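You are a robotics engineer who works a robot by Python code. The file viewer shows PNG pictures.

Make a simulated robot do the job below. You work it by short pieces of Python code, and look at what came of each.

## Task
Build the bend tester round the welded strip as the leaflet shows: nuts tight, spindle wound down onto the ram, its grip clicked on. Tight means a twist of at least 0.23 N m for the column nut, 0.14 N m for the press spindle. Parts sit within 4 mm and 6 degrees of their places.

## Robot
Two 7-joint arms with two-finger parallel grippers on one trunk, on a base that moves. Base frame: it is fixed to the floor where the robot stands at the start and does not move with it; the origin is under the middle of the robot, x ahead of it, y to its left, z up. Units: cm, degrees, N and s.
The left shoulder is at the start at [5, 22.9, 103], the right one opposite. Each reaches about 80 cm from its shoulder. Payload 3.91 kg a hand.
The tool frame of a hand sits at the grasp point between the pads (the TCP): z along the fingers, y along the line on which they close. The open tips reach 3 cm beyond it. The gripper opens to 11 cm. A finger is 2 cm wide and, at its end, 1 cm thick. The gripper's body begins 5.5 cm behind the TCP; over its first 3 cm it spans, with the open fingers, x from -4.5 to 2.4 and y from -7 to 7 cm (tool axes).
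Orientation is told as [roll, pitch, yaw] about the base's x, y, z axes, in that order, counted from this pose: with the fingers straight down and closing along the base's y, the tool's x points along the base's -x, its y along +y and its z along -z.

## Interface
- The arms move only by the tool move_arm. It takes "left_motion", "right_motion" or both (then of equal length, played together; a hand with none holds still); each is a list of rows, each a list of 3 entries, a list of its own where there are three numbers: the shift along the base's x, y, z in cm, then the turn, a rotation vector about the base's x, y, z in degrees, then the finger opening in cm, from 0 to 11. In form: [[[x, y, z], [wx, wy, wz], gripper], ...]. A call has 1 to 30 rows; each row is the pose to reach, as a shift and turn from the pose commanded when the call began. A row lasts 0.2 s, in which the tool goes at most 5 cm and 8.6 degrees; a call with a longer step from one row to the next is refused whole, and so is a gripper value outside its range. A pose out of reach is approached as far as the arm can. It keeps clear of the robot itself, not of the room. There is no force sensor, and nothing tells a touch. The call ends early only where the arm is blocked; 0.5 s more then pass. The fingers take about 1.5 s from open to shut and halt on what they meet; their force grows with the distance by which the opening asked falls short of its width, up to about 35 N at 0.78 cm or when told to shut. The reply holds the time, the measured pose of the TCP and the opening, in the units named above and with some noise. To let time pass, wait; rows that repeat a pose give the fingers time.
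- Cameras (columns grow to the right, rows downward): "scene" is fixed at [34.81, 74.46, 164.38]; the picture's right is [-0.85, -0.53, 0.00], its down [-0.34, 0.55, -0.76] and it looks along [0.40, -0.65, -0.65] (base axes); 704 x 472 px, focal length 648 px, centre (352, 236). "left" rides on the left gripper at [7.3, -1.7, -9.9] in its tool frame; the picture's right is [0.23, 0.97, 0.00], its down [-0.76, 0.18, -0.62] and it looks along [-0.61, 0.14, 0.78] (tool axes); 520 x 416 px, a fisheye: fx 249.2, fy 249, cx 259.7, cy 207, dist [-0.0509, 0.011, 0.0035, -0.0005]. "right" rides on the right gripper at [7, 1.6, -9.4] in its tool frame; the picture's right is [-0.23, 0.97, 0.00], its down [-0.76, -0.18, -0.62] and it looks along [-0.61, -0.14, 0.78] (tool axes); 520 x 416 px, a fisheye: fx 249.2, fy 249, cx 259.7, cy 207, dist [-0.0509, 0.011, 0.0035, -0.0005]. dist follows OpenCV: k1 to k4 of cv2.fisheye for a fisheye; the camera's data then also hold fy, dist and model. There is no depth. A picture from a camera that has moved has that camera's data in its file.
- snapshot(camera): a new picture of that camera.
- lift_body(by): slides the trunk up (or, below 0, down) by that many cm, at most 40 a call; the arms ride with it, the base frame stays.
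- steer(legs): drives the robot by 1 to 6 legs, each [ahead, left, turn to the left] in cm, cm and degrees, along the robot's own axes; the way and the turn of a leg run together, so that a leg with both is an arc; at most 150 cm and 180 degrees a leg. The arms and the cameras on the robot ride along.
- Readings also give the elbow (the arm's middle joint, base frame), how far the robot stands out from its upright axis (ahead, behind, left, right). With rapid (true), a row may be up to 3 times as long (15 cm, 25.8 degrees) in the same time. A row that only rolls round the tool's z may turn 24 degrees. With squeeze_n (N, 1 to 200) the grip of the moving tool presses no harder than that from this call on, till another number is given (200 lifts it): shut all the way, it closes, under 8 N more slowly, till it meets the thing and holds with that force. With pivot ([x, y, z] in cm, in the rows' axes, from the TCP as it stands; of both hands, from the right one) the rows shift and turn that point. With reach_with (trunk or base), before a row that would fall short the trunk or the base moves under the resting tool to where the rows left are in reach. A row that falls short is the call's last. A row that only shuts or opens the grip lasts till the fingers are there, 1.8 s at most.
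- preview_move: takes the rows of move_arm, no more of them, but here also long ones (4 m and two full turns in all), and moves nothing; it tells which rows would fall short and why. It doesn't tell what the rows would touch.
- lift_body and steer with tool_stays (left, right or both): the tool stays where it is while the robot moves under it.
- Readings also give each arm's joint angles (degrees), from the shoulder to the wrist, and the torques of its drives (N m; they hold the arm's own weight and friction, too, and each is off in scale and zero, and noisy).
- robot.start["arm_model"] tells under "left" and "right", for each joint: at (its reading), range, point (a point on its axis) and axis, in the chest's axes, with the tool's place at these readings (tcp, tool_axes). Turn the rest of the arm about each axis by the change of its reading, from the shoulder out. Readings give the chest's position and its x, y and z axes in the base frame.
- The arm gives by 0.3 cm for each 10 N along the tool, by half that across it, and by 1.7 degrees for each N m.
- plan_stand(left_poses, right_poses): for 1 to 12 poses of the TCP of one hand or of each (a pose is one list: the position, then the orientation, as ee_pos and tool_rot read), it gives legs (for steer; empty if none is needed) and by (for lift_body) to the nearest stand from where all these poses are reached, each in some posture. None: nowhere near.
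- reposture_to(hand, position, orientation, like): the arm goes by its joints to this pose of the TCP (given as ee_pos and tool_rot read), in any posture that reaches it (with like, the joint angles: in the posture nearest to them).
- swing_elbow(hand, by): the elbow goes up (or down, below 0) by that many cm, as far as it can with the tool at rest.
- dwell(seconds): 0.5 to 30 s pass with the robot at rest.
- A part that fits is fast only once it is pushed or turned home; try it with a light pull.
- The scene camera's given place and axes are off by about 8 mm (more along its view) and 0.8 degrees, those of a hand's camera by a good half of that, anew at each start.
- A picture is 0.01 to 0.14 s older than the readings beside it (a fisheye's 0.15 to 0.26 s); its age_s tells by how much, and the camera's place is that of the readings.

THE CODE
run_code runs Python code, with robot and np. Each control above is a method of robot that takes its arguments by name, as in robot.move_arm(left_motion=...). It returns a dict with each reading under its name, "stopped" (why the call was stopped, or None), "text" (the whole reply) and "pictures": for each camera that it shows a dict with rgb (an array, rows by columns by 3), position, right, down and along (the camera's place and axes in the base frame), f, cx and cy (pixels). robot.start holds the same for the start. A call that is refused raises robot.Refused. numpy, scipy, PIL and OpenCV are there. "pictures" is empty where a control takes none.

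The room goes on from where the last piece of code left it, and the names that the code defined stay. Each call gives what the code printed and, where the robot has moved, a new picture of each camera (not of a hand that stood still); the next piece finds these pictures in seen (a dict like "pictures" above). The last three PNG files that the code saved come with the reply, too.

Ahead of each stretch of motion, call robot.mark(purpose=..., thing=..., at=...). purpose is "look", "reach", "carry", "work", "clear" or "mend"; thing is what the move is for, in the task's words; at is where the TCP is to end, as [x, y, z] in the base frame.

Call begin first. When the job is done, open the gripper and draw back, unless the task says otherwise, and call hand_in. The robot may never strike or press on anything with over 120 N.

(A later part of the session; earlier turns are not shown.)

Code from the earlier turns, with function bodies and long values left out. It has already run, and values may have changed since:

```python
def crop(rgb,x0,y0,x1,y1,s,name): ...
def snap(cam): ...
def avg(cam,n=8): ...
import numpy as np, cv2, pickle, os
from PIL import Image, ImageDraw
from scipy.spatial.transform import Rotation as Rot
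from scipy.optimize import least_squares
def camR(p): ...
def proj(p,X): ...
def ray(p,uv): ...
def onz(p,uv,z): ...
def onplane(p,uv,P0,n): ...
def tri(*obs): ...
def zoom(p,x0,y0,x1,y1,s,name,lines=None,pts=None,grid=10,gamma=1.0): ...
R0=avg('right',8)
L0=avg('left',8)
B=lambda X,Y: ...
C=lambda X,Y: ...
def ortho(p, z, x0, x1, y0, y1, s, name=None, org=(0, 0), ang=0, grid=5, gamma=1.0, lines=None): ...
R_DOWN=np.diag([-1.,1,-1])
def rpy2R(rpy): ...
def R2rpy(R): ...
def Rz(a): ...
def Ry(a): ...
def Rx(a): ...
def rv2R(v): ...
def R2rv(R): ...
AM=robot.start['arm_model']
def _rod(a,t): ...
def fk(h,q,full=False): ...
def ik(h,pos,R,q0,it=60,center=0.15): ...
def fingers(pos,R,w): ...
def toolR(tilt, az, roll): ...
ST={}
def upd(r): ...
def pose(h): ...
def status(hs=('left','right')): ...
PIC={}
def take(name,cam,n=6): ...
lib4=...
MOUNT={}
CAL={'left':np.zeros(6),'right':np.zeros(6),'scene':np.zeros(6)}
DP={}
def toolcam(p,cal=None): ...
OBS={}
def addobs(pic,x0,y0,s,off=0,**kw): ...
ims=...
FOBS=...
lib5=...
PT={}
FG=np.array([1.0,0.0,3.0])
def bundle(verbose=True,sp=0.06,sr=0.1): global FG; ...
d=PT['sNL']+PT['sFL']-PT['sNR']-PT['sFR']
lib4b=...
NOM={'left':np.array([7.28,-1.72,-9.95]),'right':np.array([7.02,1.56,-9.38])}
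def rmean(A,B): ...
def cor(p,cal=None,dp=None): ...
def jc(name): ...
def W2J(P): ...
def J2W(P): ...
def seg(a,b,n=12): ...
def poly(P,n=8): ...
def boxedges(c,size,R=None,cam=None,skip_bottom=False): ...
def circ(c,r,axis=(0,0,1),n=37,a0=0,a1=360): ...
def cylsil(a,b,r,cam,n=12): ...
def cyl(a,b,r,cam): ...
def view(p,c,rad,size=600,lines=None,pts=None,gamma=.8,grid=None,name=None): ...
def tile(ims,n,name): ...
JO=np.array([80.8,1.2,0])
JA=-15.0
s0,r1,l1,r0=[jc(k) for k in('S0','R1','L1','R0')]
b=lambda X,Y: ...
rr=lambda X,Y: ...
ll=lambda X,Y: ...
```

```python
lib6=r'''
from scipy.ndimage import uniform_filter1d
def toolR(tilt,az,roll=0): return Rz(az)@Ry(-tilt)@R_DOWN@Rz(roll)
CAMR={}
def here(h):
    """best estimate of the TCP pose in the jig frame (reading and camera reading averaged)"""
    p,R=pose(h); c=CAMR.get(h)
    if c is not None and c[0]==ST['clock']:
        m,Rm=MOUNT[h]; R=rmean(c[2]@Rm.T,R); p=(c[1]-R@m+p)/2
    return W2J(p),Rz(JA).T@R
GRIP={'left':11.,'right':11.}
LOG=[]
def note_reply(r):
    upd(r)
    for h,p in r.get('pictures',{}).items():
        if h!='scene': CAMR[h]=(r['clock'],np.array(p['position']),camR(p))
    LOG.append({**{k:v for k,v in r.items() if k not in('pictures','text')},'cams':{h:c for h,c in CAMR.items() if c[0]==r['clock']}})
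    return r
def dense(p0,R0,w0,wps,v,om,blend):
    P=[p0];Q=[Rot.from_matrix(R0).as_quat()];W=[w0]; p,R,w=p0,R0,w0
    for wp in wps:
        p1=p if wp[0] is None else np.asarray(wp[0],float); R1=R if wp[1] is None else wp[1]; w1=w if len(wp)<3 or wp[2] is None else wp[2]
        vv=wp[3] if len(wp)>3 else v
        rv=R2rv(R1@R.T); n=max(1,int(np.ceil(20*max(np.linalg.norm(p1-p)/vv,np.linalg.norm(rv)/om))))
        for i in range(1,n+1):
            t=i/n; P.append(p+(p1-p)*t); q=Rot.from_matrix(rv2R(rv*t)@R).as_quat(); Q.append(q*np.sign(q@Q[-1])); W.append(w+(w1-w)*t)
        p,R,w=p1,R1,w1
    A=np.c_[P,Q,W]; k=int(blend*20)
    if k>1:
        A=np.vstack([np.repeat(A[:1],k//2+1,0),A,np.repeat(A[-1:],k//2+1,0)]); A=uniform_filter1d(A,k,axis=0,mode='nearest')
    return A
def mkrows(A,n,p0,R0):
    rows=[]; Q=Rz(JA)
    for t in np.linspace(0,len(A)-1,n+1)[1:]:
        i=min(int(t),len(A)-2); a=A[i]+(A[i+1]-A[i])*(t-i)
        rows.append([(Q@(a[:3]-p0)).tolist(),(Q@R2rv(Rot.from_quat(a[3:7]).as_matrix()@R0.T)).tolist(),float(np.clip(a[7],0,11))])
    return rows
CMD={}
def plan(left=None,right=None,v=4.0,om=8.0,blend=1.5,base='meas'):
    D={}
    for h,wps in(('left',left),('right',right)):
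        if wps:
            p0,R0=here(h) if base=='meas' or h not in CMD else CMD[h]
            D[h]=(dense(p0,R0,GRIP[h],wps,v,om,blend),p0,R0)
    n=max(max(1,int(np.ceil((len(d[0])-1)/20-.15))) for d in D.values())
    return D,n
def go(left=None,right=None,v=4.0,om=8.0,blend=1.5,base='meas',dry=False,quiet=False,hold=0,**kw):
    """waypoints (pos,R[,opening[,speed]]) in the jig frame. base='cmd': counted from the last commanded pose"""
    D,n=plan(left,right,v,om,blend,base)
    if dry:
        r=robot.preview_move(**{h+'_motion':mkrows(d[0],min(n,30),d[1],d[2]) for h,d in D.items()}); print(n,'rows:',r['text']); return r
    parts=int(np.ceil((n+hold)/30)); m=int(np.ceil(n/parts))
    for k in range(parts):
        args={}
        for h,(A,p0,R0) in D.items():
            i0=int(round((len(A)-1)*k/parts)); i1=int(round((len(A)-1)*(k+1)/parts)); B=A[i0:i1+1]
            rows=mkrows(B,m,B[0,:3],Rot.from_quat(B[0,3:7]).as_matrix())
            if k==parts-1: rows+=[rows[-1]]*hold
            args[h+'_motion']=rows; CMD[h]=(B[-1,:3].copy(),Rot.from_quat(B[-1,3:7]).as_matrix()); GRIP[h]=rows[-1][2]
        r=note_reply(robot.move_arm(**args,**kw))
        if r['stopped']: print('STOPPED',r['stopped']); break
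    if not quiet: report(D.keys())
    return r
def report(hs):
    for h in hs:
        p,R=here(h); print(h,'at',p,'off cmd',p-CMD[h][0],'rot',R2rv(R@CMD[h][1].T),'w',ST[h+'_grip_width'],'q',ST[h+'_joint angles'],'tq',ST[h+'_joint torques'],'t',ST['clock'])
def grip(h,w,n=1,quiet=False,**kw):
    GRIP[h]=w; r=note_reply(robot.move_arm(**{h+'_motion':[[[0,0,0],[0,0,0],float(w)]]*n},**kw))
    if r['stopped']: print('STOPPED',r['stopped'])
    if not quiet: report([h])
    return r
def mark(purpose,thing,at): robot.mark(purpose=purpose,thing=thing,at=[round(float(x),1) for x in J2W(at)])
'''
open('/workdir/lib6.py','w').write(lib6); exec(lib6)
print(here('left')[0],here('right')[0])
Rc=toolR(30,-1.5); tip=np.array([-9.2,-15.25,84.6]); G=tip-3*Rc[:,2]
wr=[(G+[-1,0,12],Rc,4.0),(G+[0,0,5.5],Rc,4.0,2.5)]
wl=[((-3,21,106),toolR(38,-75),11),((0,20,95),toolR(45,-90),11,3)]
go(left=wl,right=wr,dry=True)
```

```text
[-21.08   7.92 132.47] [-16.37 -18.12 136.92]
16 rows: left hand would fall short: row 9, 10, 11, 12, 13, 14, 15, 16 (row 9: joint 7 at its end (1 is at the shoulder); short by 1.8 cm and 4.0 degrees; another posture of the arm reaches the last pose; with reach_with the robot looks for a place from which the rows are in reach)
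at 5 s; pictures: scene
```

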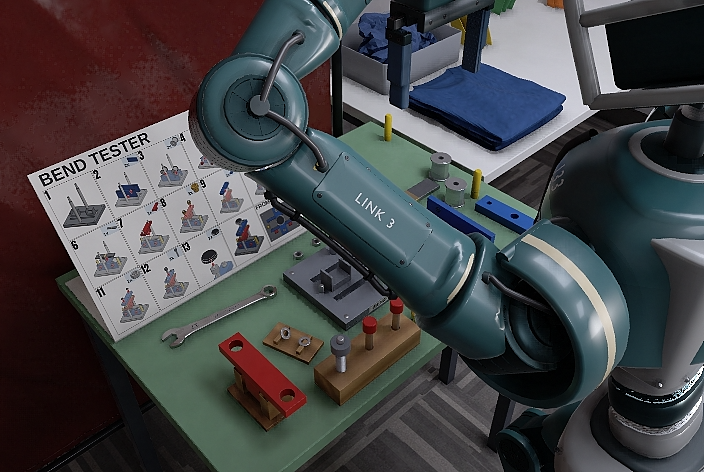

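```python
lib7=r'''
def chestJ():
    c=np.array(ST['chest position']); A=np.array(ST['chest axes'])
    # rows of A: the matrix whose columns... fixed by heading
    hd=ST['robot x, y, heading'][2]; return W2J(c),Rz(np.degrees(np.arctan2(A[0][1],A[0][0]))-JA)
def postures(h,p,R,dz=0,step=15,show=True):
    """all postures round the elbow circle, analytic"""
    c,Rc=chestJ(); c=c+[0,0,dz]; pc=Rc.T@(np.asarray(p,float)-c); Rt=Rc.T@R
    sg=1 if h=='left' else -1; S=np.array([5,22.9*sg,0]); Wp=pc-19*Rt[:,2]; d=np.linalg.norm(Wp-S); rg=np.array(AM[h]['range']); out=[]
    l1=np.hypot(31,2); l2=np.hypot(30,2); cs=(d*d-l1*l1-l2*l2)/(2*l1*l2)
    if abs(cs)>1:
        if show: print(h,'out of reach',d)
        return out
    q4=np.degrees(np.arccos(cs)-np.arctan2(2,31)-np.arctan2(2,30))
    P=fk(h,[0,0,0,q4,0,0,0],True)[2]
    if abs(np.linalg.norm(P[5]-S)-d)>.1: q4=np.degrees(np.arccos(cs)+np.arctan2(2,31)+np.arctan2(2,30)); P=fk(h,[0,0,0,q4,0,0,0],True)[2]
    def frame(a,b): a=a/np.linalg.norm(a); b=b-a*(a@b); b/=np.linalg.norm(b); return np.c_[a,b,np.cross(a,b)]
    F0=frame(P[5]-S,P[3]-S); u=(Wp-S)/d; F=frame(u,np.array([0,0,-1.]))
    for sw in np.arange(-30,150,step):
        e=rv2R(u*sw*sg)@F[:,1]; Q=frame(u,e)@F0.T
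        a=Rot.from_matrix(Q).as_euler('YXZ',degrees=True); q=[-a[0],a[1]*sg,a[2]*sg,q4]
        R4=Q@Ry(-q4); M=R4.T@Rt@R_DOWN.T; b=Rot.from_matrix(M).as_euler('ZYZ',degrees=True)
        for b in (b,np.array([b[0]+180,-b[1],b[2]+180])):
            b=(b+180)%360-180; qq=np.array(q+[b[0]*sg,-b[1],b[2]*sg]); m=np.minimum(qq-rg[:,0],rg[:,1]-qq)
            if m[:6].min()>0:
                el=c+Rc@(S+Q@(P[3]-S)); out.append((sw,qq,m.min(),el))
                if show: print(h,sw,np.round(qq).astype(int),'margin %d'%m.min(),'elbow',np.round(el),'err %.1f'%np.linalg.norm(fk(h,qq)[0]-pc))
    return out
'''
open('/workdir/lib7.py','w').write(lib7); exec(lib7)
print(chestJ(),ST['chest axes'])
postures('left',*here('left'),step=30)
print('obs'); postures('left',(0,20,95),toolR(45,-90))
print('pick'); postures('right',G,Rc,step=30)
print('place'); x=postures('right',(3.2,-4.3,87),toolR(30,90))
```

```text
(array([-47.81,  -2.44, 117.92]), array([[ 1., -0.,  0.],
       [ 0.,  1.,  0.],
       [ 0.,  0.,  1.]])) [[0.9671, -0.2545, -0.0004], [0.2545, 0.9671, -0.0001], [0.0004, 0.0, 1.0]]
left 120 [ 152   32  -96  101  147 -105   75] margin 9 elbow [-30.  35. 142.] err 0.0
left 120 [ 152   32  -96  101  -33  105 -105] margin 9 elbow [-30.  35. 142.] err 0.0
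obs
left 15 [  31   19    4   90   69 -115  -68] margin 0 elbow [-26.  31.  94.] err 0.0
left 15 [  31   19    4   90 -111  115  112] margin 0 elbow [-26.  31.  94.] err 0.0
left 30 [  31   30   -7   90   80 -105  -65] margin 10 elbow [-27.  36.  96.] err 0.0
left 30 [  31   30   -7   90 -100  105  115] margin 10 elbow [-27.  36.  96.] err 0.0
left 45 [ 34  40 -20  90  91 -94 -64] margin 21 elbow [-28.  40.  99.] err 0.0
left 45 [ 34  40 -20  90 -89  94 116] margin 21 elbow [-28.  40.  99.] err 0.0
left 60 [ 41  49 -35  90 101 -83 -65] margin 31 elbow [-28.  43. 103.] err 0.0
left 60 [ 41  49 -35  90 -79  83 115] margin 31 elbow [-28.  43. 103.] err 0.0
left 75 [ 54  57 -56  90 112 -73 -68] margin 42 elbow [-28.  46. 108.] err 0.0
left 75 [ 54  57 -56  90 -68  73 112] margin 42 elbow [-28.  46. 108.] err 0.0
left 90 [ 73  60 -83  90 125 -63 -74] margin 39 elbow [-27.  47. 113.] err 0.0
left 90 [ 73  60 -83  90 -55  63 106] margin 51 elbow [-27.  47. 113.] err 0.0
left 105 [  93   59 -112   90  139  -55  -82] margin 24 elbow [-25.  46. 118.] err 0.0
left 105 [  93   59 -112   90  -41   55   98] margin 35 elbow [-25.  46. 118.] err 0.0
left 120 [ 109   53 -136   90  157  -49  -94] margin 7 elbow [-24.  45. 123.] err 0.0
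left 120 [ 109   53 -136   90  -23   49   86] margin 11 elbow [-24.  45. 123.] err 0.0
pick
right 0 [  -4    2  -24  132  -13 -100   21] margin 12 elbow [-43. -25.  87.] err 0.0
right 30 [  11   24  -41  132    4 -102   49] margin 12 elbow [-36. -37.  90.] err 0.0
right 60 [ 37  40 -69 132  20 -96  76] margin 12 elbow [-27. -44.  99.] err 0.0
right 60 [  37   40  -69  132 -160   96 -104] margin 4 elbow [-27. -44.  99.] err 0.0
right 90 [  73   41 -106  132   32  -84  101] margin 12 elbow [-19. -44. 110.] err 0.0
right 90 [  73   41 -106  132 -148   84  -79] margin 12 elbow [-19. -44. 110.] err 0.0
right 120 [ 101   27 -136  132   38  -68  125] margin 11 elbow [-15. -38. 122.] err 0.0
right 120 [ 101   27 -136  132 -142   68  -55] margin 11 elbow [-15. -38. 122.] err 0.0
place
right -15 [  32  -17    0   79   16 -107  -75] margin 5 elbow [-25. -16.  94.] err 0.0
right -15 [  32  -17    0   79 -164  107  105] margin 0 elbow [-25. -16.  94.] err 0.0
right 0 [  33   -8  -12   79   30 -103  -66] margin 11 elbow [-24. -21.  93.] err 0.0
right 0 [  33   -8  -12   79 -150  103  114] margin 11 elbow [-24. -21.  93.] err 0.0
right 15 [ 36   1 -23  79  43 -98 -58] margin 17 elbow [-23. -25.  94.] err 0.0
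right 15 [  36    1  -23   79 -137   98  122] margin 17 elbow [-23. -25.  94.] err 0.0
right 30 [ 41  10 -35  79  55 -90 -52] margin 24 elbow [-21. -29.  96.] err 0.0
right 30 [  41   10  -35   79 -125   90  128] margin 24 elbow [-21. -29.  96.] err 0.0
right 45 [ 47  17 -48  79  66 -82 -47] margin 33 elbow [-20. -33.  98.] err 0.0
right 45 [  47   17  -48   79 -114   82  133] margin 33 elbow [-20. -33.  98.] err 0.0
right 60 [ 55  22 -63  79  77 -73 -44] margin 42 elbow [-18. -35. 102.] err 0.0
right 60 [  55   22  -63   79 -103   73  136] margin 35 elbow [-18. -35. 102.] err 0.0
right 75 [ 65  25 -78  79  87 -63 -42] margin 48 elbow [-16. -37. 106.] err 0.0
right 75 [ 65  25 -78  79 -93  63 138] margin 34 elbow [-16. -37. 106.] err 0.0
right 90 [ 75  26 -94  79  99 -53 -43] margin 48 elbow [-15. -37. 111.] err 0.0
right 90 [ 75  26 -94  79 -81  53 137] margin 35 elbow [-15. -37. 111.] err 0.0
right 105 [  86   24 -110   79  113  -44  -47] margin 36 elbow [-14. -36. 115.] err 0.0
right 105 [  86   24 -110   79  -67   44  133] margin 36 elbow [-14. -36. 115.] err 0.0
right 120 [  94   19 -125   79  131  -36  -55] margin 21 elbow [-13. -34. 119.] err 0.0
right 120 [  94   19 -125   79  -49   36  125] margin 21 elbow [-13. -34. 119.] err 0.0
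right 135 [ 102   13 -139   79  154  -30  -69] margin 7 elbow [-13. -31. 123.] err 0.0
right 135 [ 102   13 -139   79  -26   30  111] margin 7 elbow [-13. -31. 123.] err 0.0
at 5 s; pictures: none, as the robot has not moved
```

```python
def sweep(h,q1,n=9):
    q0=np.array(ST[h+'_joint angles']); c,Rc_=chestJ()
    for t in np.linspace(0,1,n):
        p,R,P,A=fk(h,q0+(q1-q0)*t,True); print(np.round(c+Rc_@p),'wrist',np.round(c+Rc_@P[5]),'elbow',np.round(c+Rc_@P[3]))
pR=G+[0,-3,20]; o=postures('right',pR,Rc,step=15); qR=[x[1] for x in o if x[0]==60 and x[1][5]<0][0]; sweep('right',qR)
pL=np.array([-3,24,108.]); RL=toolR(45,-85); o=postures('left',pL,RL,step=15,show=False); qL=[x[1] for x in o if x[0]==60 and x[1][5]<0][0]; print(qL); sweep('left',qL)
```

```text
right 75 [  78   46  -63  141   67 -108   85] margin 3 elbow [-20. -46. 114.] err 0.0
right 75 [  78   46  -63  141 -113  108  -95] margin 3 elbow [-20. -46. 114.] err 0.0
right 90 [ 98  51 -83 141  73 -95  90] margin 3 elbow [-22. -48. 121.] err 0.0
right 90 [  98   51  -83  141 -107   95  -90] margin 3 elbow [-22. -48. 121.] err 0.0
right 105 [ 120   49 -106  141   77  -81   94] margin 3 elbow [-24. -48. 128.] err 0.0
right 105 [ 120   49 -106  141 -103   81  -86] margin 3 elbow [-24. -48. 128.] err 0.0
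right 120 [ 138   43 -125  141   81  -67   97] margin 3 elbow [-26. -45. 135.] err 0.0
right 120 [ 138   43 -125  141  -99   67  -83] margin 3 elbow [-26. -45. 135.] err 0.0
right 135 [ 151   34 -139  141   85  -53   99] margin 3 elbow [-29. -42. 140.] err 0.0
right 135 [ 151   34 -139  141  -95   53  -81] margin 3 elbow [-29. -42. 140.] err 0.0
Traceback (most recent call last):
  File "code15", line 6, in <module>
    pR=G+[0,-3,20]; o=postures('right',pR,Rc,step=15); qR=[x[1] for x in o if x[0]==60 and x[1][5]<0][0]; sweep('right',qR)
                                                          ~~~~~~~~~~~~~~~~~~~~~~~~~~~~~~~~~~~~~~~~~~~^^^
IndexError: list index out of range
at 5 s; pictures: none, as the robot has not moved
```

```python
pR=np.array([-6,-18,106.]); RR=toolR(15,-1.5); o=postures('right',pR,RR,step=15,show=False); print([(x[0],np.round(x[1])) for x in o if x[1][5]<0]); qR=[x[1] for x in o if x[0]==75 and x[1][5]<0][0]; sweep('right',qR)
pL=np.array([-1,22,106.]); RL=toolR(45,-88); o=postures('left',pL,RL,step=15,show=False); qL=[x[1] for x in o if x[0]==60 and x[1][5]<0][0]; print(qL); sweep('left',qL)
x=postures('right',G+[0,0,5.5],Rc,step=15)
```

```text
[(np.int64(75), array([  81.,   43.,  -66.,  122.,   78., -105.,   75.])), (np.int64(90), array([ 98.,  47., -86., 122.,  85., -92.,  77.])), (np.int64(105), array([ 117.,   45., -107.,  122.,   92.,  -78.,   77.])), (np.int64(120), array([ 132.,   39., -126.,  122.,  100.,  -65.,   75.])), (np.int64(135), array([ 144.,   30., -140.,  122.,  109.,  -52.,   72.]))]
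[-16. -18. 137.] wrist [-16. -18. 156.] elbow [-30. -41. 142.]
[-16.  -8. 135.] wrist [-13. -17. 152.] elbow [-27. -41. 139.]
[-16.  -1. 139.] wrist [-11. -17. 147.] elbow [-24. -42. 136.]
[-12.   2. 143.] wrist [-10. -17. 143.] elbow [-22. -42. 133.]
[ -5.   1. 144.] wrist [ -9. -16. 139.] elbow [-20. -43. 130.]
[  3.  -2. 138.] wrist [ -9. -17. 135.] elbow [-19. -44. 126.]
[  6.  -6. 127.] wrist [ -9. -17. 131.] elbow [-18. -44. 122.]
[  2. -12. 114.] wrist [-10. -17. 128.] elbow [-18. -45. 118.]
[ -6. -18. 106.] wrist [-11. -18. 124.] elbow [-19. -45. 115.]
[ 52.73  55.82 -34.78  95.24 109.54 -89.1  -54.7 ]
[-21.   8. 133.] wrist [-21.   8. 152.] elbow [-23.  34. 137.]
[-24.   2. 135.] wrist [-16.  11. 150.] elbow [-21.  36. 133.]
[-23.  -1. 144.] wrist [-12.  14. 147.] elbow [-19.  38. 129.]
[-15.   2. 151.] wrist [ -8.  18. 143.] elbow [-19.  39. 125.]
[ -1.   8. 152.] wrist [ -5.  21. 139.] elbow [-19.  41. 120.]
[ 10.  14. 142.] wrist [ -3.  25. 134.] elbow [-20.  42. 116.]
[ 14.  18. 128.] wrist [ -2.  29. 129.] elbow [-22.  43. 113.]
[  9.  20. 114.] wrist [ -1.  32. 124.] elbow [-25.  44. 110.]
[ -1.  22. 106.] wrist [ -1.  35. 119.] elbow [-27.  46. 108.]
right -15 [  -1  -15  -19  137  -24 -108    3] margin 6 elbow [-42. -17.  88.] err 0.0
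right -15 [  -1  -15  -19  137  156  108 -177] margin -4 elbow [-42. -17.  88.] err 0.0
right 0 [   4   -2  -24  137  -14 -113   18] margin 2 elbow [-39. -24.  87.] err 0.0
right 15 [  10   10  -31  137   -3 -115   33] margin 0 elbow [-36. -30.  88.] err 0.0
right 30 [  18   22  -39  137    9 -114   48] margin 0 elbow [-32. -36.  91.] err 0.0
right 45 [  29   31  -50  137   20 -111   63] margin 4 elbow [-28. -40.  95.] err 0.0
right 45 [  29   31  -50  137 -160  111 -117] margin 3 elbow [-28. -40.  95.] err 0.0
right 60 [  43   39  -64  137   29 -105   77] margin 7 elbow [-25. -43. 100.] err 0.0
right 60 [  43   39  -64  137 -151  105 -103] margin 7 elbow [-25. -43. 100.] err 0.0
right 75 [ 61  43 -82 137  36 -97  89] margin 7 elbow [-21. -45. 106.] err 0.0
right 75 [  61   43  -82  137 -144   97  -91] margin 7 elbow [-21. -45. 106.] err 0.0
right 90 [  80   43 -101  137   42  -88  100] margin 7 elbow [-19. -45. 113.] err 0.0
right 90 [  80   43 -101  137 -138   88  -80] margin 7 elbow [-19. -45. 113.] err 0.0
right 105 [  97   38 -118  137   46  -78  110] margin 7 elbow [-17. -43. 120.] err 0.0
right 105 [  97   38 -118  137 -134   78  -70] margin 7 elbow [-17. -43. 120.] err 0.0
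right 120 [ 110   30 -132  137   48  -68  120] margin 7 elbow [-16. -39. 126.] err 0.0
right 120 [ 110   30 -132  137 -132   68  -60] margin 7 elbow [-16. -39. 126.] err 0.0
right 135 [ 120   20 -142  137   48  -58  131] margin 4 elbow [-16. -35. 132.] err 0.0
right 135 [ 120   20 -142  137 -132   58  -49] margin 4 elbow [-16. -35. 132.] err 0.0
at 5 s; pictures: none, as the robot has not moved
```

```python
def repost(h,p,R,like):
    r=note_reply(robot.reposture_to(hand=h,position=J2W(p).tolist(),orientation=R2rpy(Rz(JA)@R).tolist(),like=[float(x) for x in like])); CMD[h]=(np.array(p,float),R); print(r['stopped']); report([h]); return r
mark('look','the base of the bend tester',(0,20,95))
try:
    repost('left',pL,RL,qL)
    mark('reach','first blue cheek',G)
    repost('right',pR,RR,qR)
except robot.Refused as e: print('refused',e)
```

```text
None
left at [ -0.98  22.1  106.08] off cmd [0.02 0.1  0.08] rot [ 0.11 -0.21 -0.09] w 11.0 q [52.1, 55.4, -34.0, 95.0, 108.9, -89.4, -55.0] tq [11.27, 4.84, 5.72, 2.08, 0.59, 0.33, 0.04] t 10.4
None
right at [ -6.03 -17.93 105.87] off cmd [-0.03  0.07 -0.13] rot [ 0.2   0.09 -0.15] w 11.01 q [81.4, 43.7, -67.5, 121.3, 78.2, -103.7, 74.7] tq [11.36, 1.37, 6.15, -0.56, -0.15, 0.03, 0.07] t 16.4
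at 16 s; pictures: scene, right, left
```

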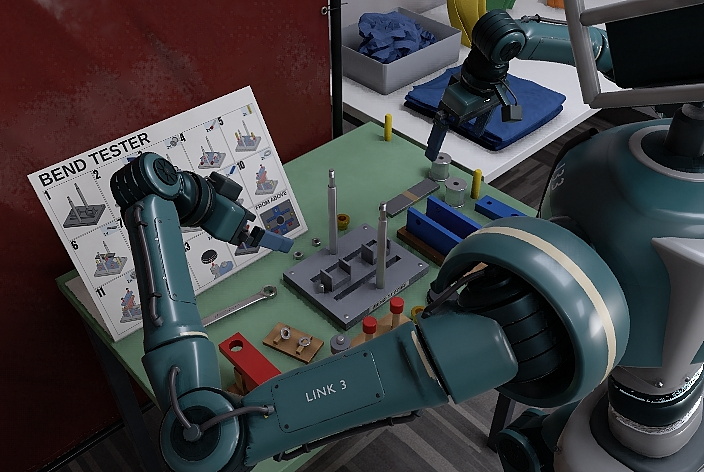

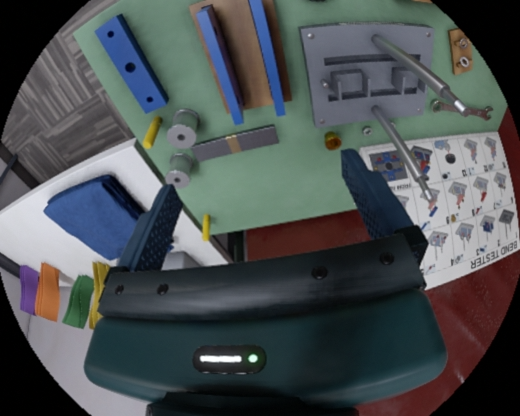

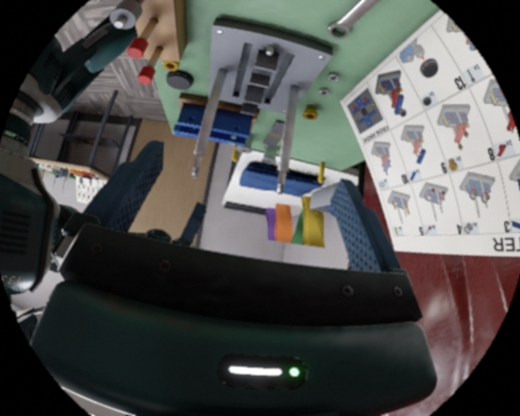

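```python
take('R2','right',8); take('L2','left',8); take('S2','scene',6)
s2=jc('S2')
def handlines(p,R,w=11):
    L=boxedges((-1.05,0,-7),(6.9,14,3)); L+=[np.array([[7,1.6,-9.4],[0,0,-9.4],[0,0,3]])]
    return [l@R.T+p for l in L]
a=view(s2,here('right')[0]+[0,0,8],17,700,lines=handlines(*here('right')),gamma=.55)
b_=view(s2,here('left')[0]+[0,6,6],17,700,lines=handlines(*here('left')),gamma=.55)
tile([a,b_],2,'a.png')
zoom(PIC['R2'],90,0,480,195,4,'b.png',gamma=.9,grid=20); zoom(PIC['L2'],110,0,390,200,5,'c.png',gamma=.9)
```

```text
view origin 363 -15 scale 3.431
view origin 77 74 scale 2.734
at 16 s; pictures: a.png, b.png, c.png
```

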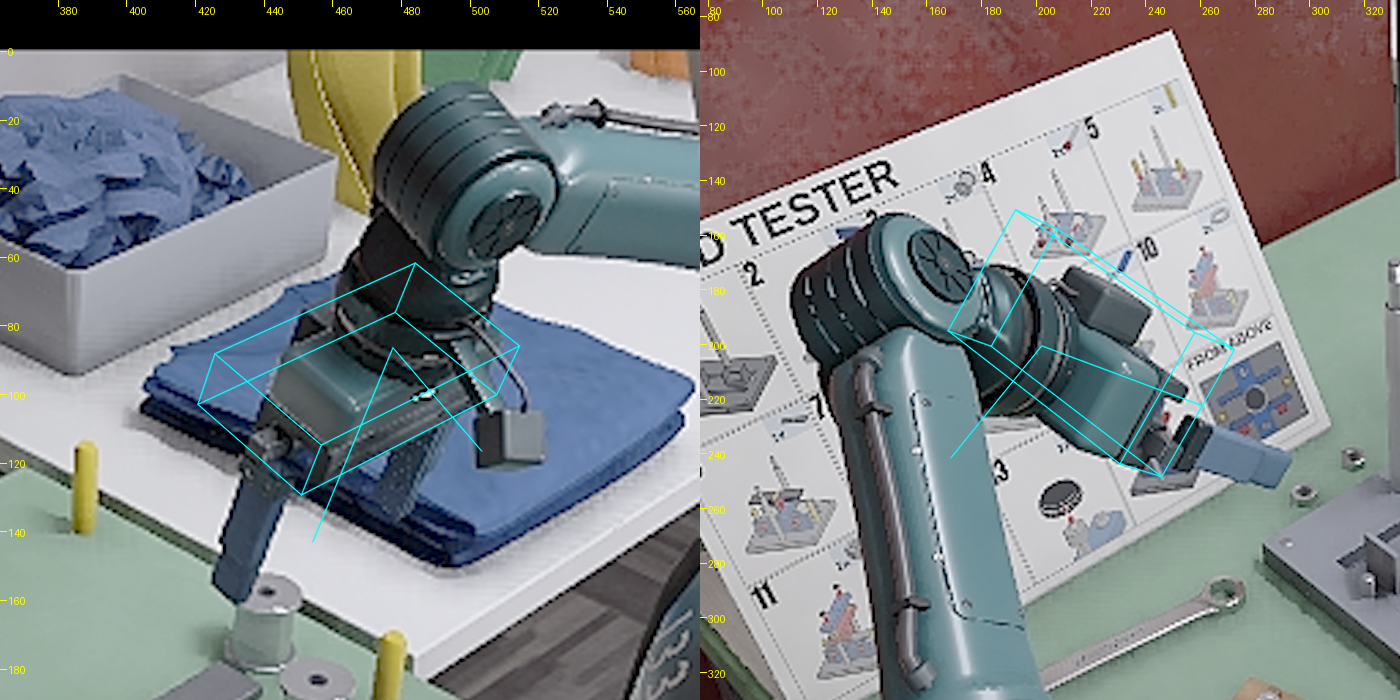

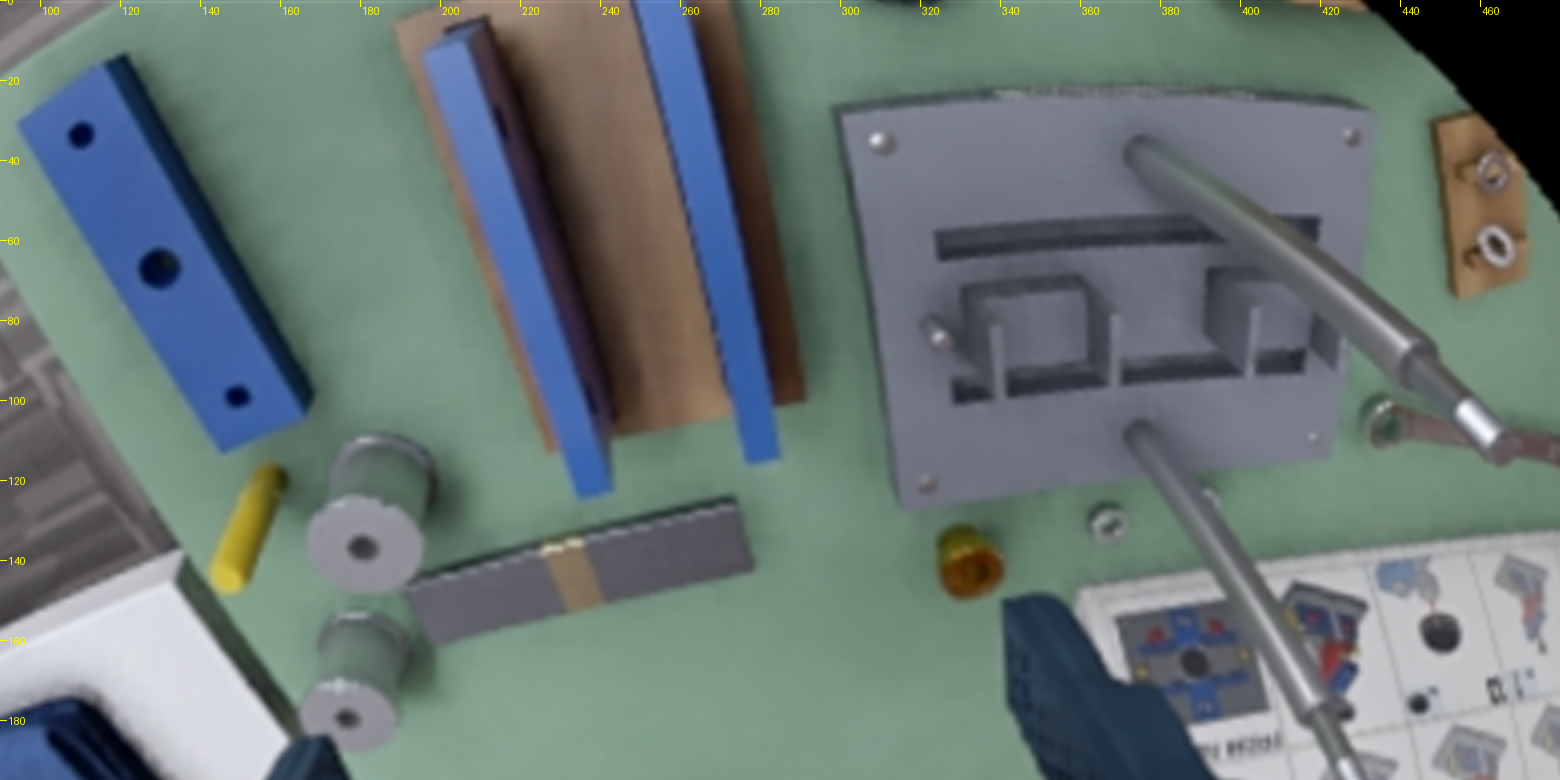

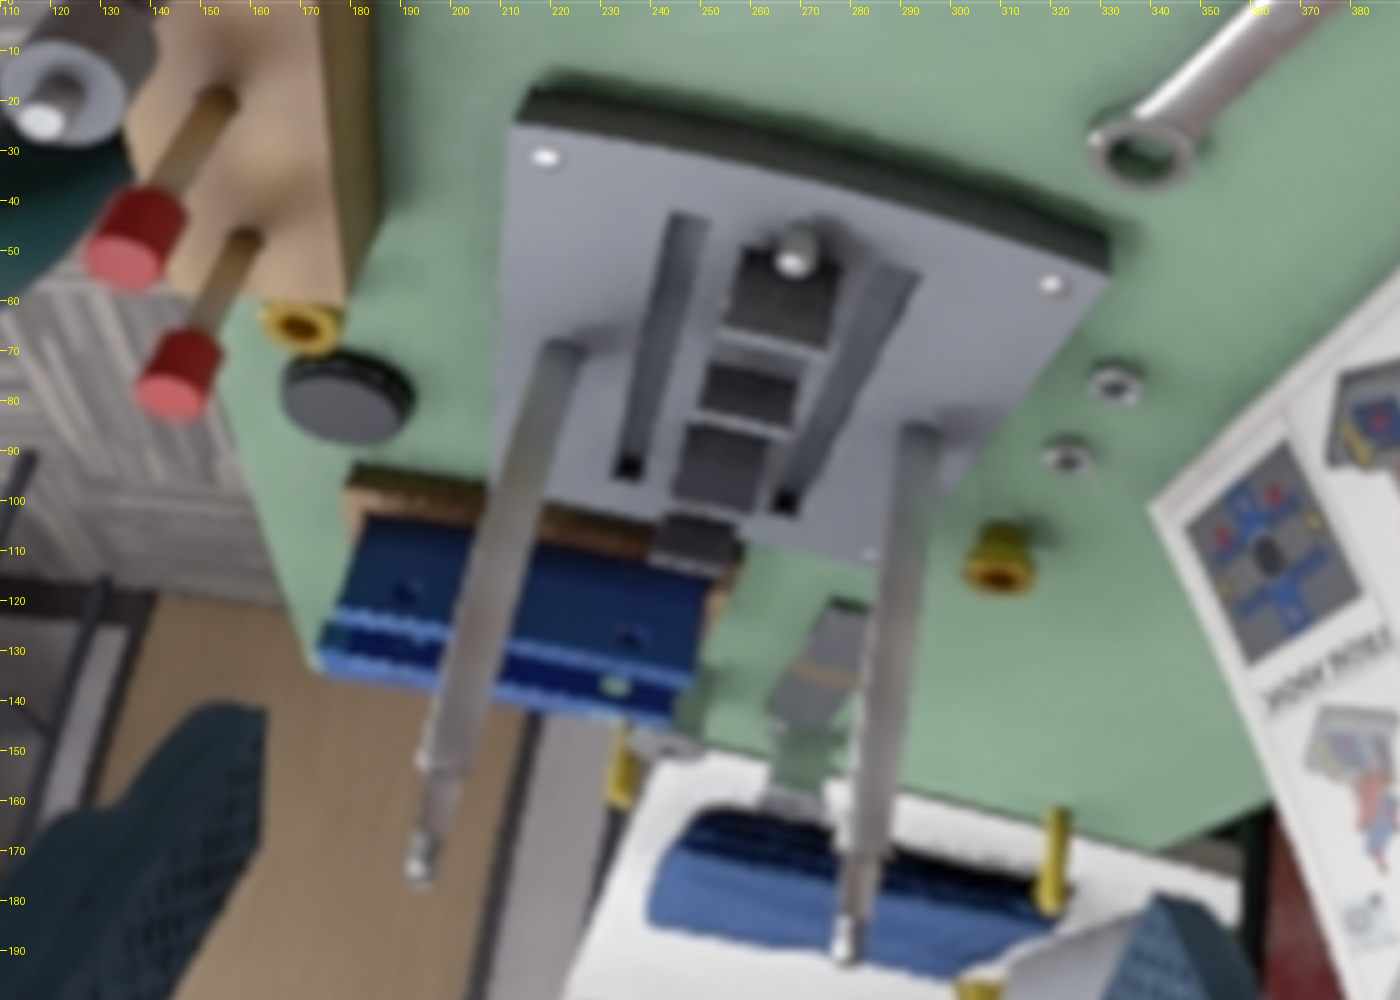

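```python
addobs('R2',90,0,4,h1=(81,134),h2=(159,268),h3=(237,396),sNR=(880,141),sNL=(1351,136),sFR=(927,483),sFL=(1313,438),rA=(362,547),rB=(347,718),bB=(971,572),nR=(1107,523),wN=(1493,170),wF=(1497,246))
addobs('L2',110,0,5,sNL=(544,157),sFL=(1052,284),p2=(125,263),p1=(172,398),sp=(41,121),bF=(300,329),bB=(1000,578),cap=(345,408),nL=(1115,387),nR=(1068,461))
del OBS['lR']
bundle(sp=.045,sr=.07)
mark('reach','first blue cheek',G)
r=go(left=[((0,17,93),toolR(45,-90),11)],right=[(G+[0,0,4.5],Rc,4.0)],v=3)
```

```text
left [ 0.49 -0.07  0.1   0.1   0.05 -0.11] +- [0.03 0.04 0.08 0.11 0.09 0.09]
right [ 0.27 -0.29 -1.4  -0.14  0.29 -0.44] +- [0.04 0.05 0.08 0.1  0.1  0.1 ]
scene [-0.67 -0.04  0.88 -0.56 -0.3  -0.1 ] +- [0.26 0.27 0.26 0.14 0.13 0.13]
fg [0.95 0.   3.  ] finger rms 0.29215588344602034
L0 rms 0.28 [ 0.    0.01 -0.01  0.08  0.    0.  ] []
L1 rms 0.26 [-0.02 -0.02  0.03 -0.02 -0.02  0.02] []
L2 rms 0.24 [-0.02  0.   -0.08  0.03  0.03 -0.07] []
R0 rms 0.35 [ 0.02 -0.   -0.    0.06 -0.02 -0.15] []
R1 rms 0.25 [-0.04 -0.   -0.   -0.02  0.12 -0.03] []
R2 rms 0.22 [ 0.06  0.    0.05 -0.07 -0.07  0.56] []
S0 rms 0.30 None []
left at [-0.15 16.93 92.91] off cmd [-0.15 -0.07 -0.09] rot [-0.3   0.21 -0.01] w 11.0 q [40.9, 46.7, -39.1, 90.9, 98.9, -79.0, -64.0] tq [11.04, 4.8, 5.67, 3.44, 0.63, 0.33, 0.05] t 18.3
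right at [-10.76 -15.12  91.88] off cmd [-0.06  0.09  0.18] rot [-0.09 -0.2  -0.15] w 3.96 q [65.2, 42.9, -88.3, 135.7, 36.2, -94.0, 92.2] tq [9.8, 1.86, 5.31, 1.67, -0.47, 0.08, 0.04] t 18.3
at 18 s; pictures: scene, right, left
```

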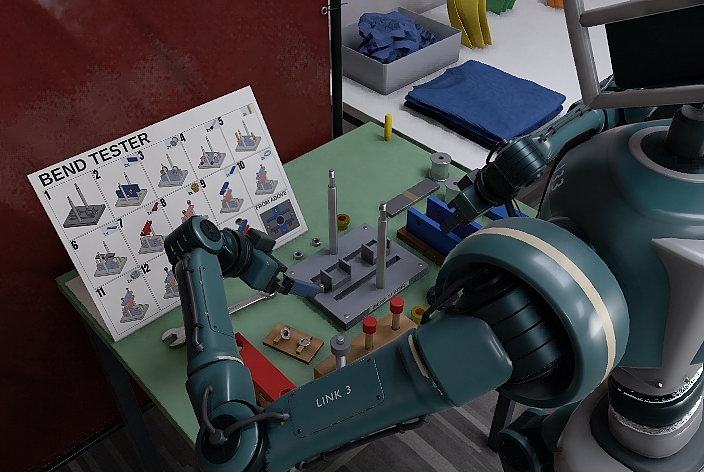

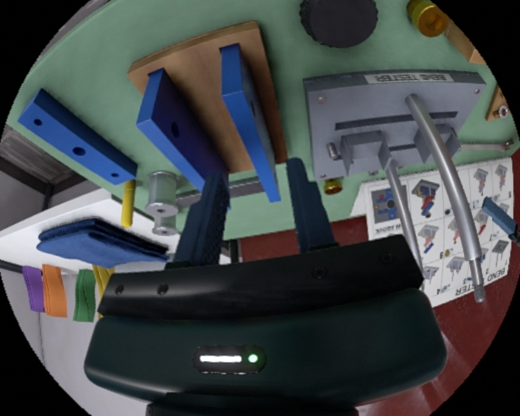

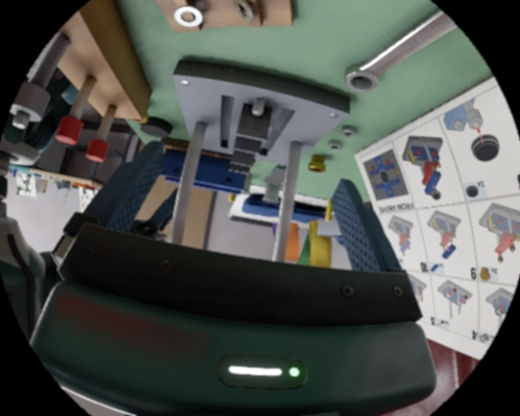

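```python
take('R3','right',8); take('L3','left',8); take('S3','scene',6)
lib8=r'''
from scipy.ndimage import map_coordinates, gaussian_filter1d
class Mdl:
    def __init__(s,cam): s.cam=np.asarray(cam,float); s.E=[]; s.S=[]; s.T=[]
    def line(s,P,tag=''): s.E.append(np.asarray(P,float)); s.T.append(tag)
    def box(s,c,size,R=None,edges=True,bottom=False,tag=''):
        R=np.eye(3) if R is None else R; s.S.append(('b',np.asarray(c,float),np.asarray(size,float)/2,R))
        if edges:
            for e in boxedges(c,size,R,None,not bottom): s.line(e,tag)
    def cyl(s,a,b,r,sil=True,ca=False,cb=True,tag=''):
        a=np.asarray(a,float); b=np.asarray(b,float); s.S.append(('c',a,b,r))
        if sil:
            for e in cylsil(a,b,r,s.cam): s.line(e,tag)
        if ca: s.line(circ(a,r,b-a,25),tag)
        if cb: s.line(circ(b,r,b-a,25),tag)
    def hand(s,p,R,w):
        for sg in(-1,1):
            s.box(p+R@[0,sg*(w/2+.5),1.5],(2.2,1.2,3.2),R,False); s.box(p+R@[0,sg*(w/2+.85),-2.7],(2.3,1.9,6),R,False)
        s.box(p+R@[-1,0,-9],(7.0,14,7.4),R,False)
    def visible(s,X,eps=.06):
        v=np.ones(len(X),bool); D=s.cam-X; L=np.linalg.norm(D,axis=1); D=D/L[:,None]
        for o in s.S:
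            if o[0]=='b':
                _,c,h,R=o; x=(X-c)@R; d=D@R; d[np.abs(d)<1e-9]=1e-9; hh=np.maximum(h-.015,.001); t1=(-hh-x)/d; t2=(hh-x)/d
                lo=np.minimum(t1,t2).max(1); hi=np.maximum(t1,t2).min(1)
            else:
                _,a,b,r=o; z=b-a; H=np.linalg.norm(z); z=z/H; x=X-a; xz=x@z; dz=D@z; dz[np.abs(dz)<1e-9]=1e-9; xp=x-xz[:,None]*z; dp=D-dz[:,None]*z
                A=(dp**2).sum(1)+1e-12; B=(xp*dp).sum(1); C=(xp**2).sum(1)-(r-.015)**2; di=B*B-A*C; ok=di>0; sq=np.sqrt(np.maximum(di,0))
                t1=(.015-xz)/dz; t2=(H-.015-xz)/dz
                lo=np.maximum((-B-sq)/A,np.minimum(t1,t2)); hi=np.where(ok,np.minimum((-B+sq)/A,np.maximum(t1,t2)),-1e9)
            v&=~((hi>np.maximum(lo,0))&(lo<L))
        return v
    def pts(s):
        A=np.concatenate([e[:-1] for e in s.E]); B=np.concatenate([e[1:] for e in s.E]); return (A+B)/2,B-A
    def lines(s):
        out=[]
        for e in s.E:
            v=s.visible((e[:-1]+e[1:])/2)
            for i in np.where(v)[0]: out.append(e[i:i+2])
        return out
def mdl(model,P,p):
    m=Mdl(p['position']); model(m,P,p)
    if 'tcp' in p and not p.get('nohand'): m.hand(p['tcp'],p['Rt'],p['w'])
    return m
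def findedges(p,m,rng,ming=2.0):
    X,T=m.pts(); v=m.visible(X); uv=proj(p,X); t=proj(p,X+T*.01)-uv; ln=np.linalg.norm(t,axis=1)+1e-12; t/=ln[:,None]; n=np.c_[-t[:,1],t[:,0]]; ln*=100
    H,W=p['rgb'].shape[:2]; v&=(uv[:,0]>3)&(uv[:,0]<W-4)&(uv[:,1]>3)&(uv[:,1]<H-4)
    if p.get('model')=='fisheye': v&=np.hypot(uv[:,0]-p['cx'],uv[:,1]-p['cy'])<255
    if 'mask' in p: v&=p['mask'](uv)
    idx=np.where(v)[0]; ds=np.arange(-rng-1.5,rng+1.51,.25); img=p['rgb'].astype(np.float32)
    prof=0
    for k in(-.33,0,.33):
        Q=uv[idx,None]+n[idx,None]*ds[None,:,None]+(t[idx]*np.clip(ln[idx],1,6)[:,None]*k)[:,None]
        prof=prof+np.stack([map_coordinates(img[...,c],[Q[...,1],Q[...,0]],order=1,mode='nearest') for c in range(3)],-1)/3
    g=np.linalg.norm(gaussian_filter1d(prof,2.0,axis=1,order=1,mode='nearest'),axis=-1)*4/1.73
    pk=np.zeros_like(g,bool); pk[:,1:-1]=(g[:,1:-1]>g[:,:-2])&(g[:,1:-1]>=g[:,2:]); pk&=np.abs(ds)<=rng
    sc=np.where(pk,np.sqrt(g)*np.exp(-.5*(ds/(rng*.7))**2),0); j=sc.argmax(1); a=np.arange(len(idx)); ok=(sc[a,j]>0)&(g[a,j]>ming)
    j=np.clip(j,1,len(ds)-2); y0,y1,y2=g[a,j-1],g[a,j],g[a,j+1]; off=ds[j]+.25*.5*(y0-y2)/np.minimum(y0-2*y1+y2,-1e-6)
    w=np.sqrt(np.clip(ln[idx],.2,4)/4)*np.clip(y1/8,.3,1)
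    return idx[ok],(uv[idx]+n[idx]*off[:,None])[ok],n[idx][ok],w[ok]
def movecam(p,d):
    q=dict(p); Q=rv2R(d[3:]); o=p.get('tcp',p['position']); q['position']=o+d[:3]+Q@(p['position']-o)
    for k in('right','down','along'): q[k]=Q@p[k]
    if 'tcp' in p: q['tcp']=o+d[:3]; q['Rt']=Q@p['Rt']
    return q
def efit(model,P,free,pics,camfree=(),rngs=(3,2,1.2),csd=(.06,.25),verbose=True):
    """free: {name: prior sd}. pics: list of pictures; camfree: indices whose pose is refined too"""
    P=dict(P); names=list(free); x0=np.array([P[k] for k in names]+[0.]*6*len(camfree)); sd=np.array([free[k] for k in names]+([csd[0]]*3+[csd[1]]*3)*len(camfree)); x=x0.copy()
    def un(x):
        Q=dict(P); Q.update(zip(names,x)); ps=list(pics)
        for i,k in enumerate(camfree): ps[k]=movecam(pics[k],x[len(names)+6*i:len(names)+6*i+6])
        return Q,ps
    def pm(Q,p):
        m=Mdl(p['position']); model(m,Q,p); return m.pts()[0]
    for rng in rngs:
        Q,ps=un(x); F=[findedges(p,mdl(model,Q,p),rng) for p in ps]
        def res1(Q,p,f): return ((proj(p,pm(Q,p)[f[0]])-f[1])*f[2]).sum(1)
        W=np.concatenate([f[3] for f in F]); off=np.r_[0,np.cumsum([len(f[0]) for f in F])]
        for it in range(2):
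            Q,ps=un(x); r=np.concatenate([res1(Q,p,f) for p,f in zip(ps,F)])
            if it==0:
                Jm=np.zeros((len(r),len(x)))
                for i in range(len(x)):
                    y=x.copy(); y[i]+=.01; Q2,ps2=un(y)
                    for k in (range(len(ps)) if i<len(names) else [camfree[(i-len(names))//6]]):
                        Jm[off[k]:off[k+1],i]=(res1(Q2,ps2[k],F[k])-r[off[k]:off[k+1]])/.01
            dx=np.zeros(len(x))
            for k in range(8):
                e=r+Jm@dx; w=W**2/.5**2/(1+(e/(.3*rng if k else 1e3))**2)
                H=Jm.T@(Jm*w[:,None])+np.diag(1/sd**2); dx=-np.linalg.solve(H,Jm.T@(w*r)+(x-x0)/sd**2)
            x=x+dx
    Q,ps=un(x); s=np.sqrt(np.diag(np.linalg.inv(H))); e=r+Jm@dx
    if verbose:
        print(' '.join('%s=%.2f(%.2f)'%(k,Q[k],s[i]) for i,k in enumerate(names)))
        print('n,med:',[(int(off[k+1]-off[k]),round(float(np.median(np.abs(e[off[k]:off[k+1]]))),2)) for k in range(len(ps)) if off[k+1]>off[k]],'cam',[np.round(x[len(names)+6*i:len(names)+6*i+6],2).tolist() for i in range(len(camfree))])
    return Q,ps
def show(model,P,p,c,rad,size=600,gamma=.8,name=None,pts=None): return view(p,c,rad,size,lines=mdl(model,P,p).lines(),gamma=gamma,name=name,pts=pts)
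'''
open('/workdir/lib8.py','w').write(lib8); exec(lib8)
zoom(PIC['R3'],10,0,520,255,3.2,'a.png',gamma=.75,grid=20); zoom(PIC['L3'],150,0,390,220,5,'b.png',gamma=.75)
```

```text
at 18 s; pictures: a.png, b.png
```

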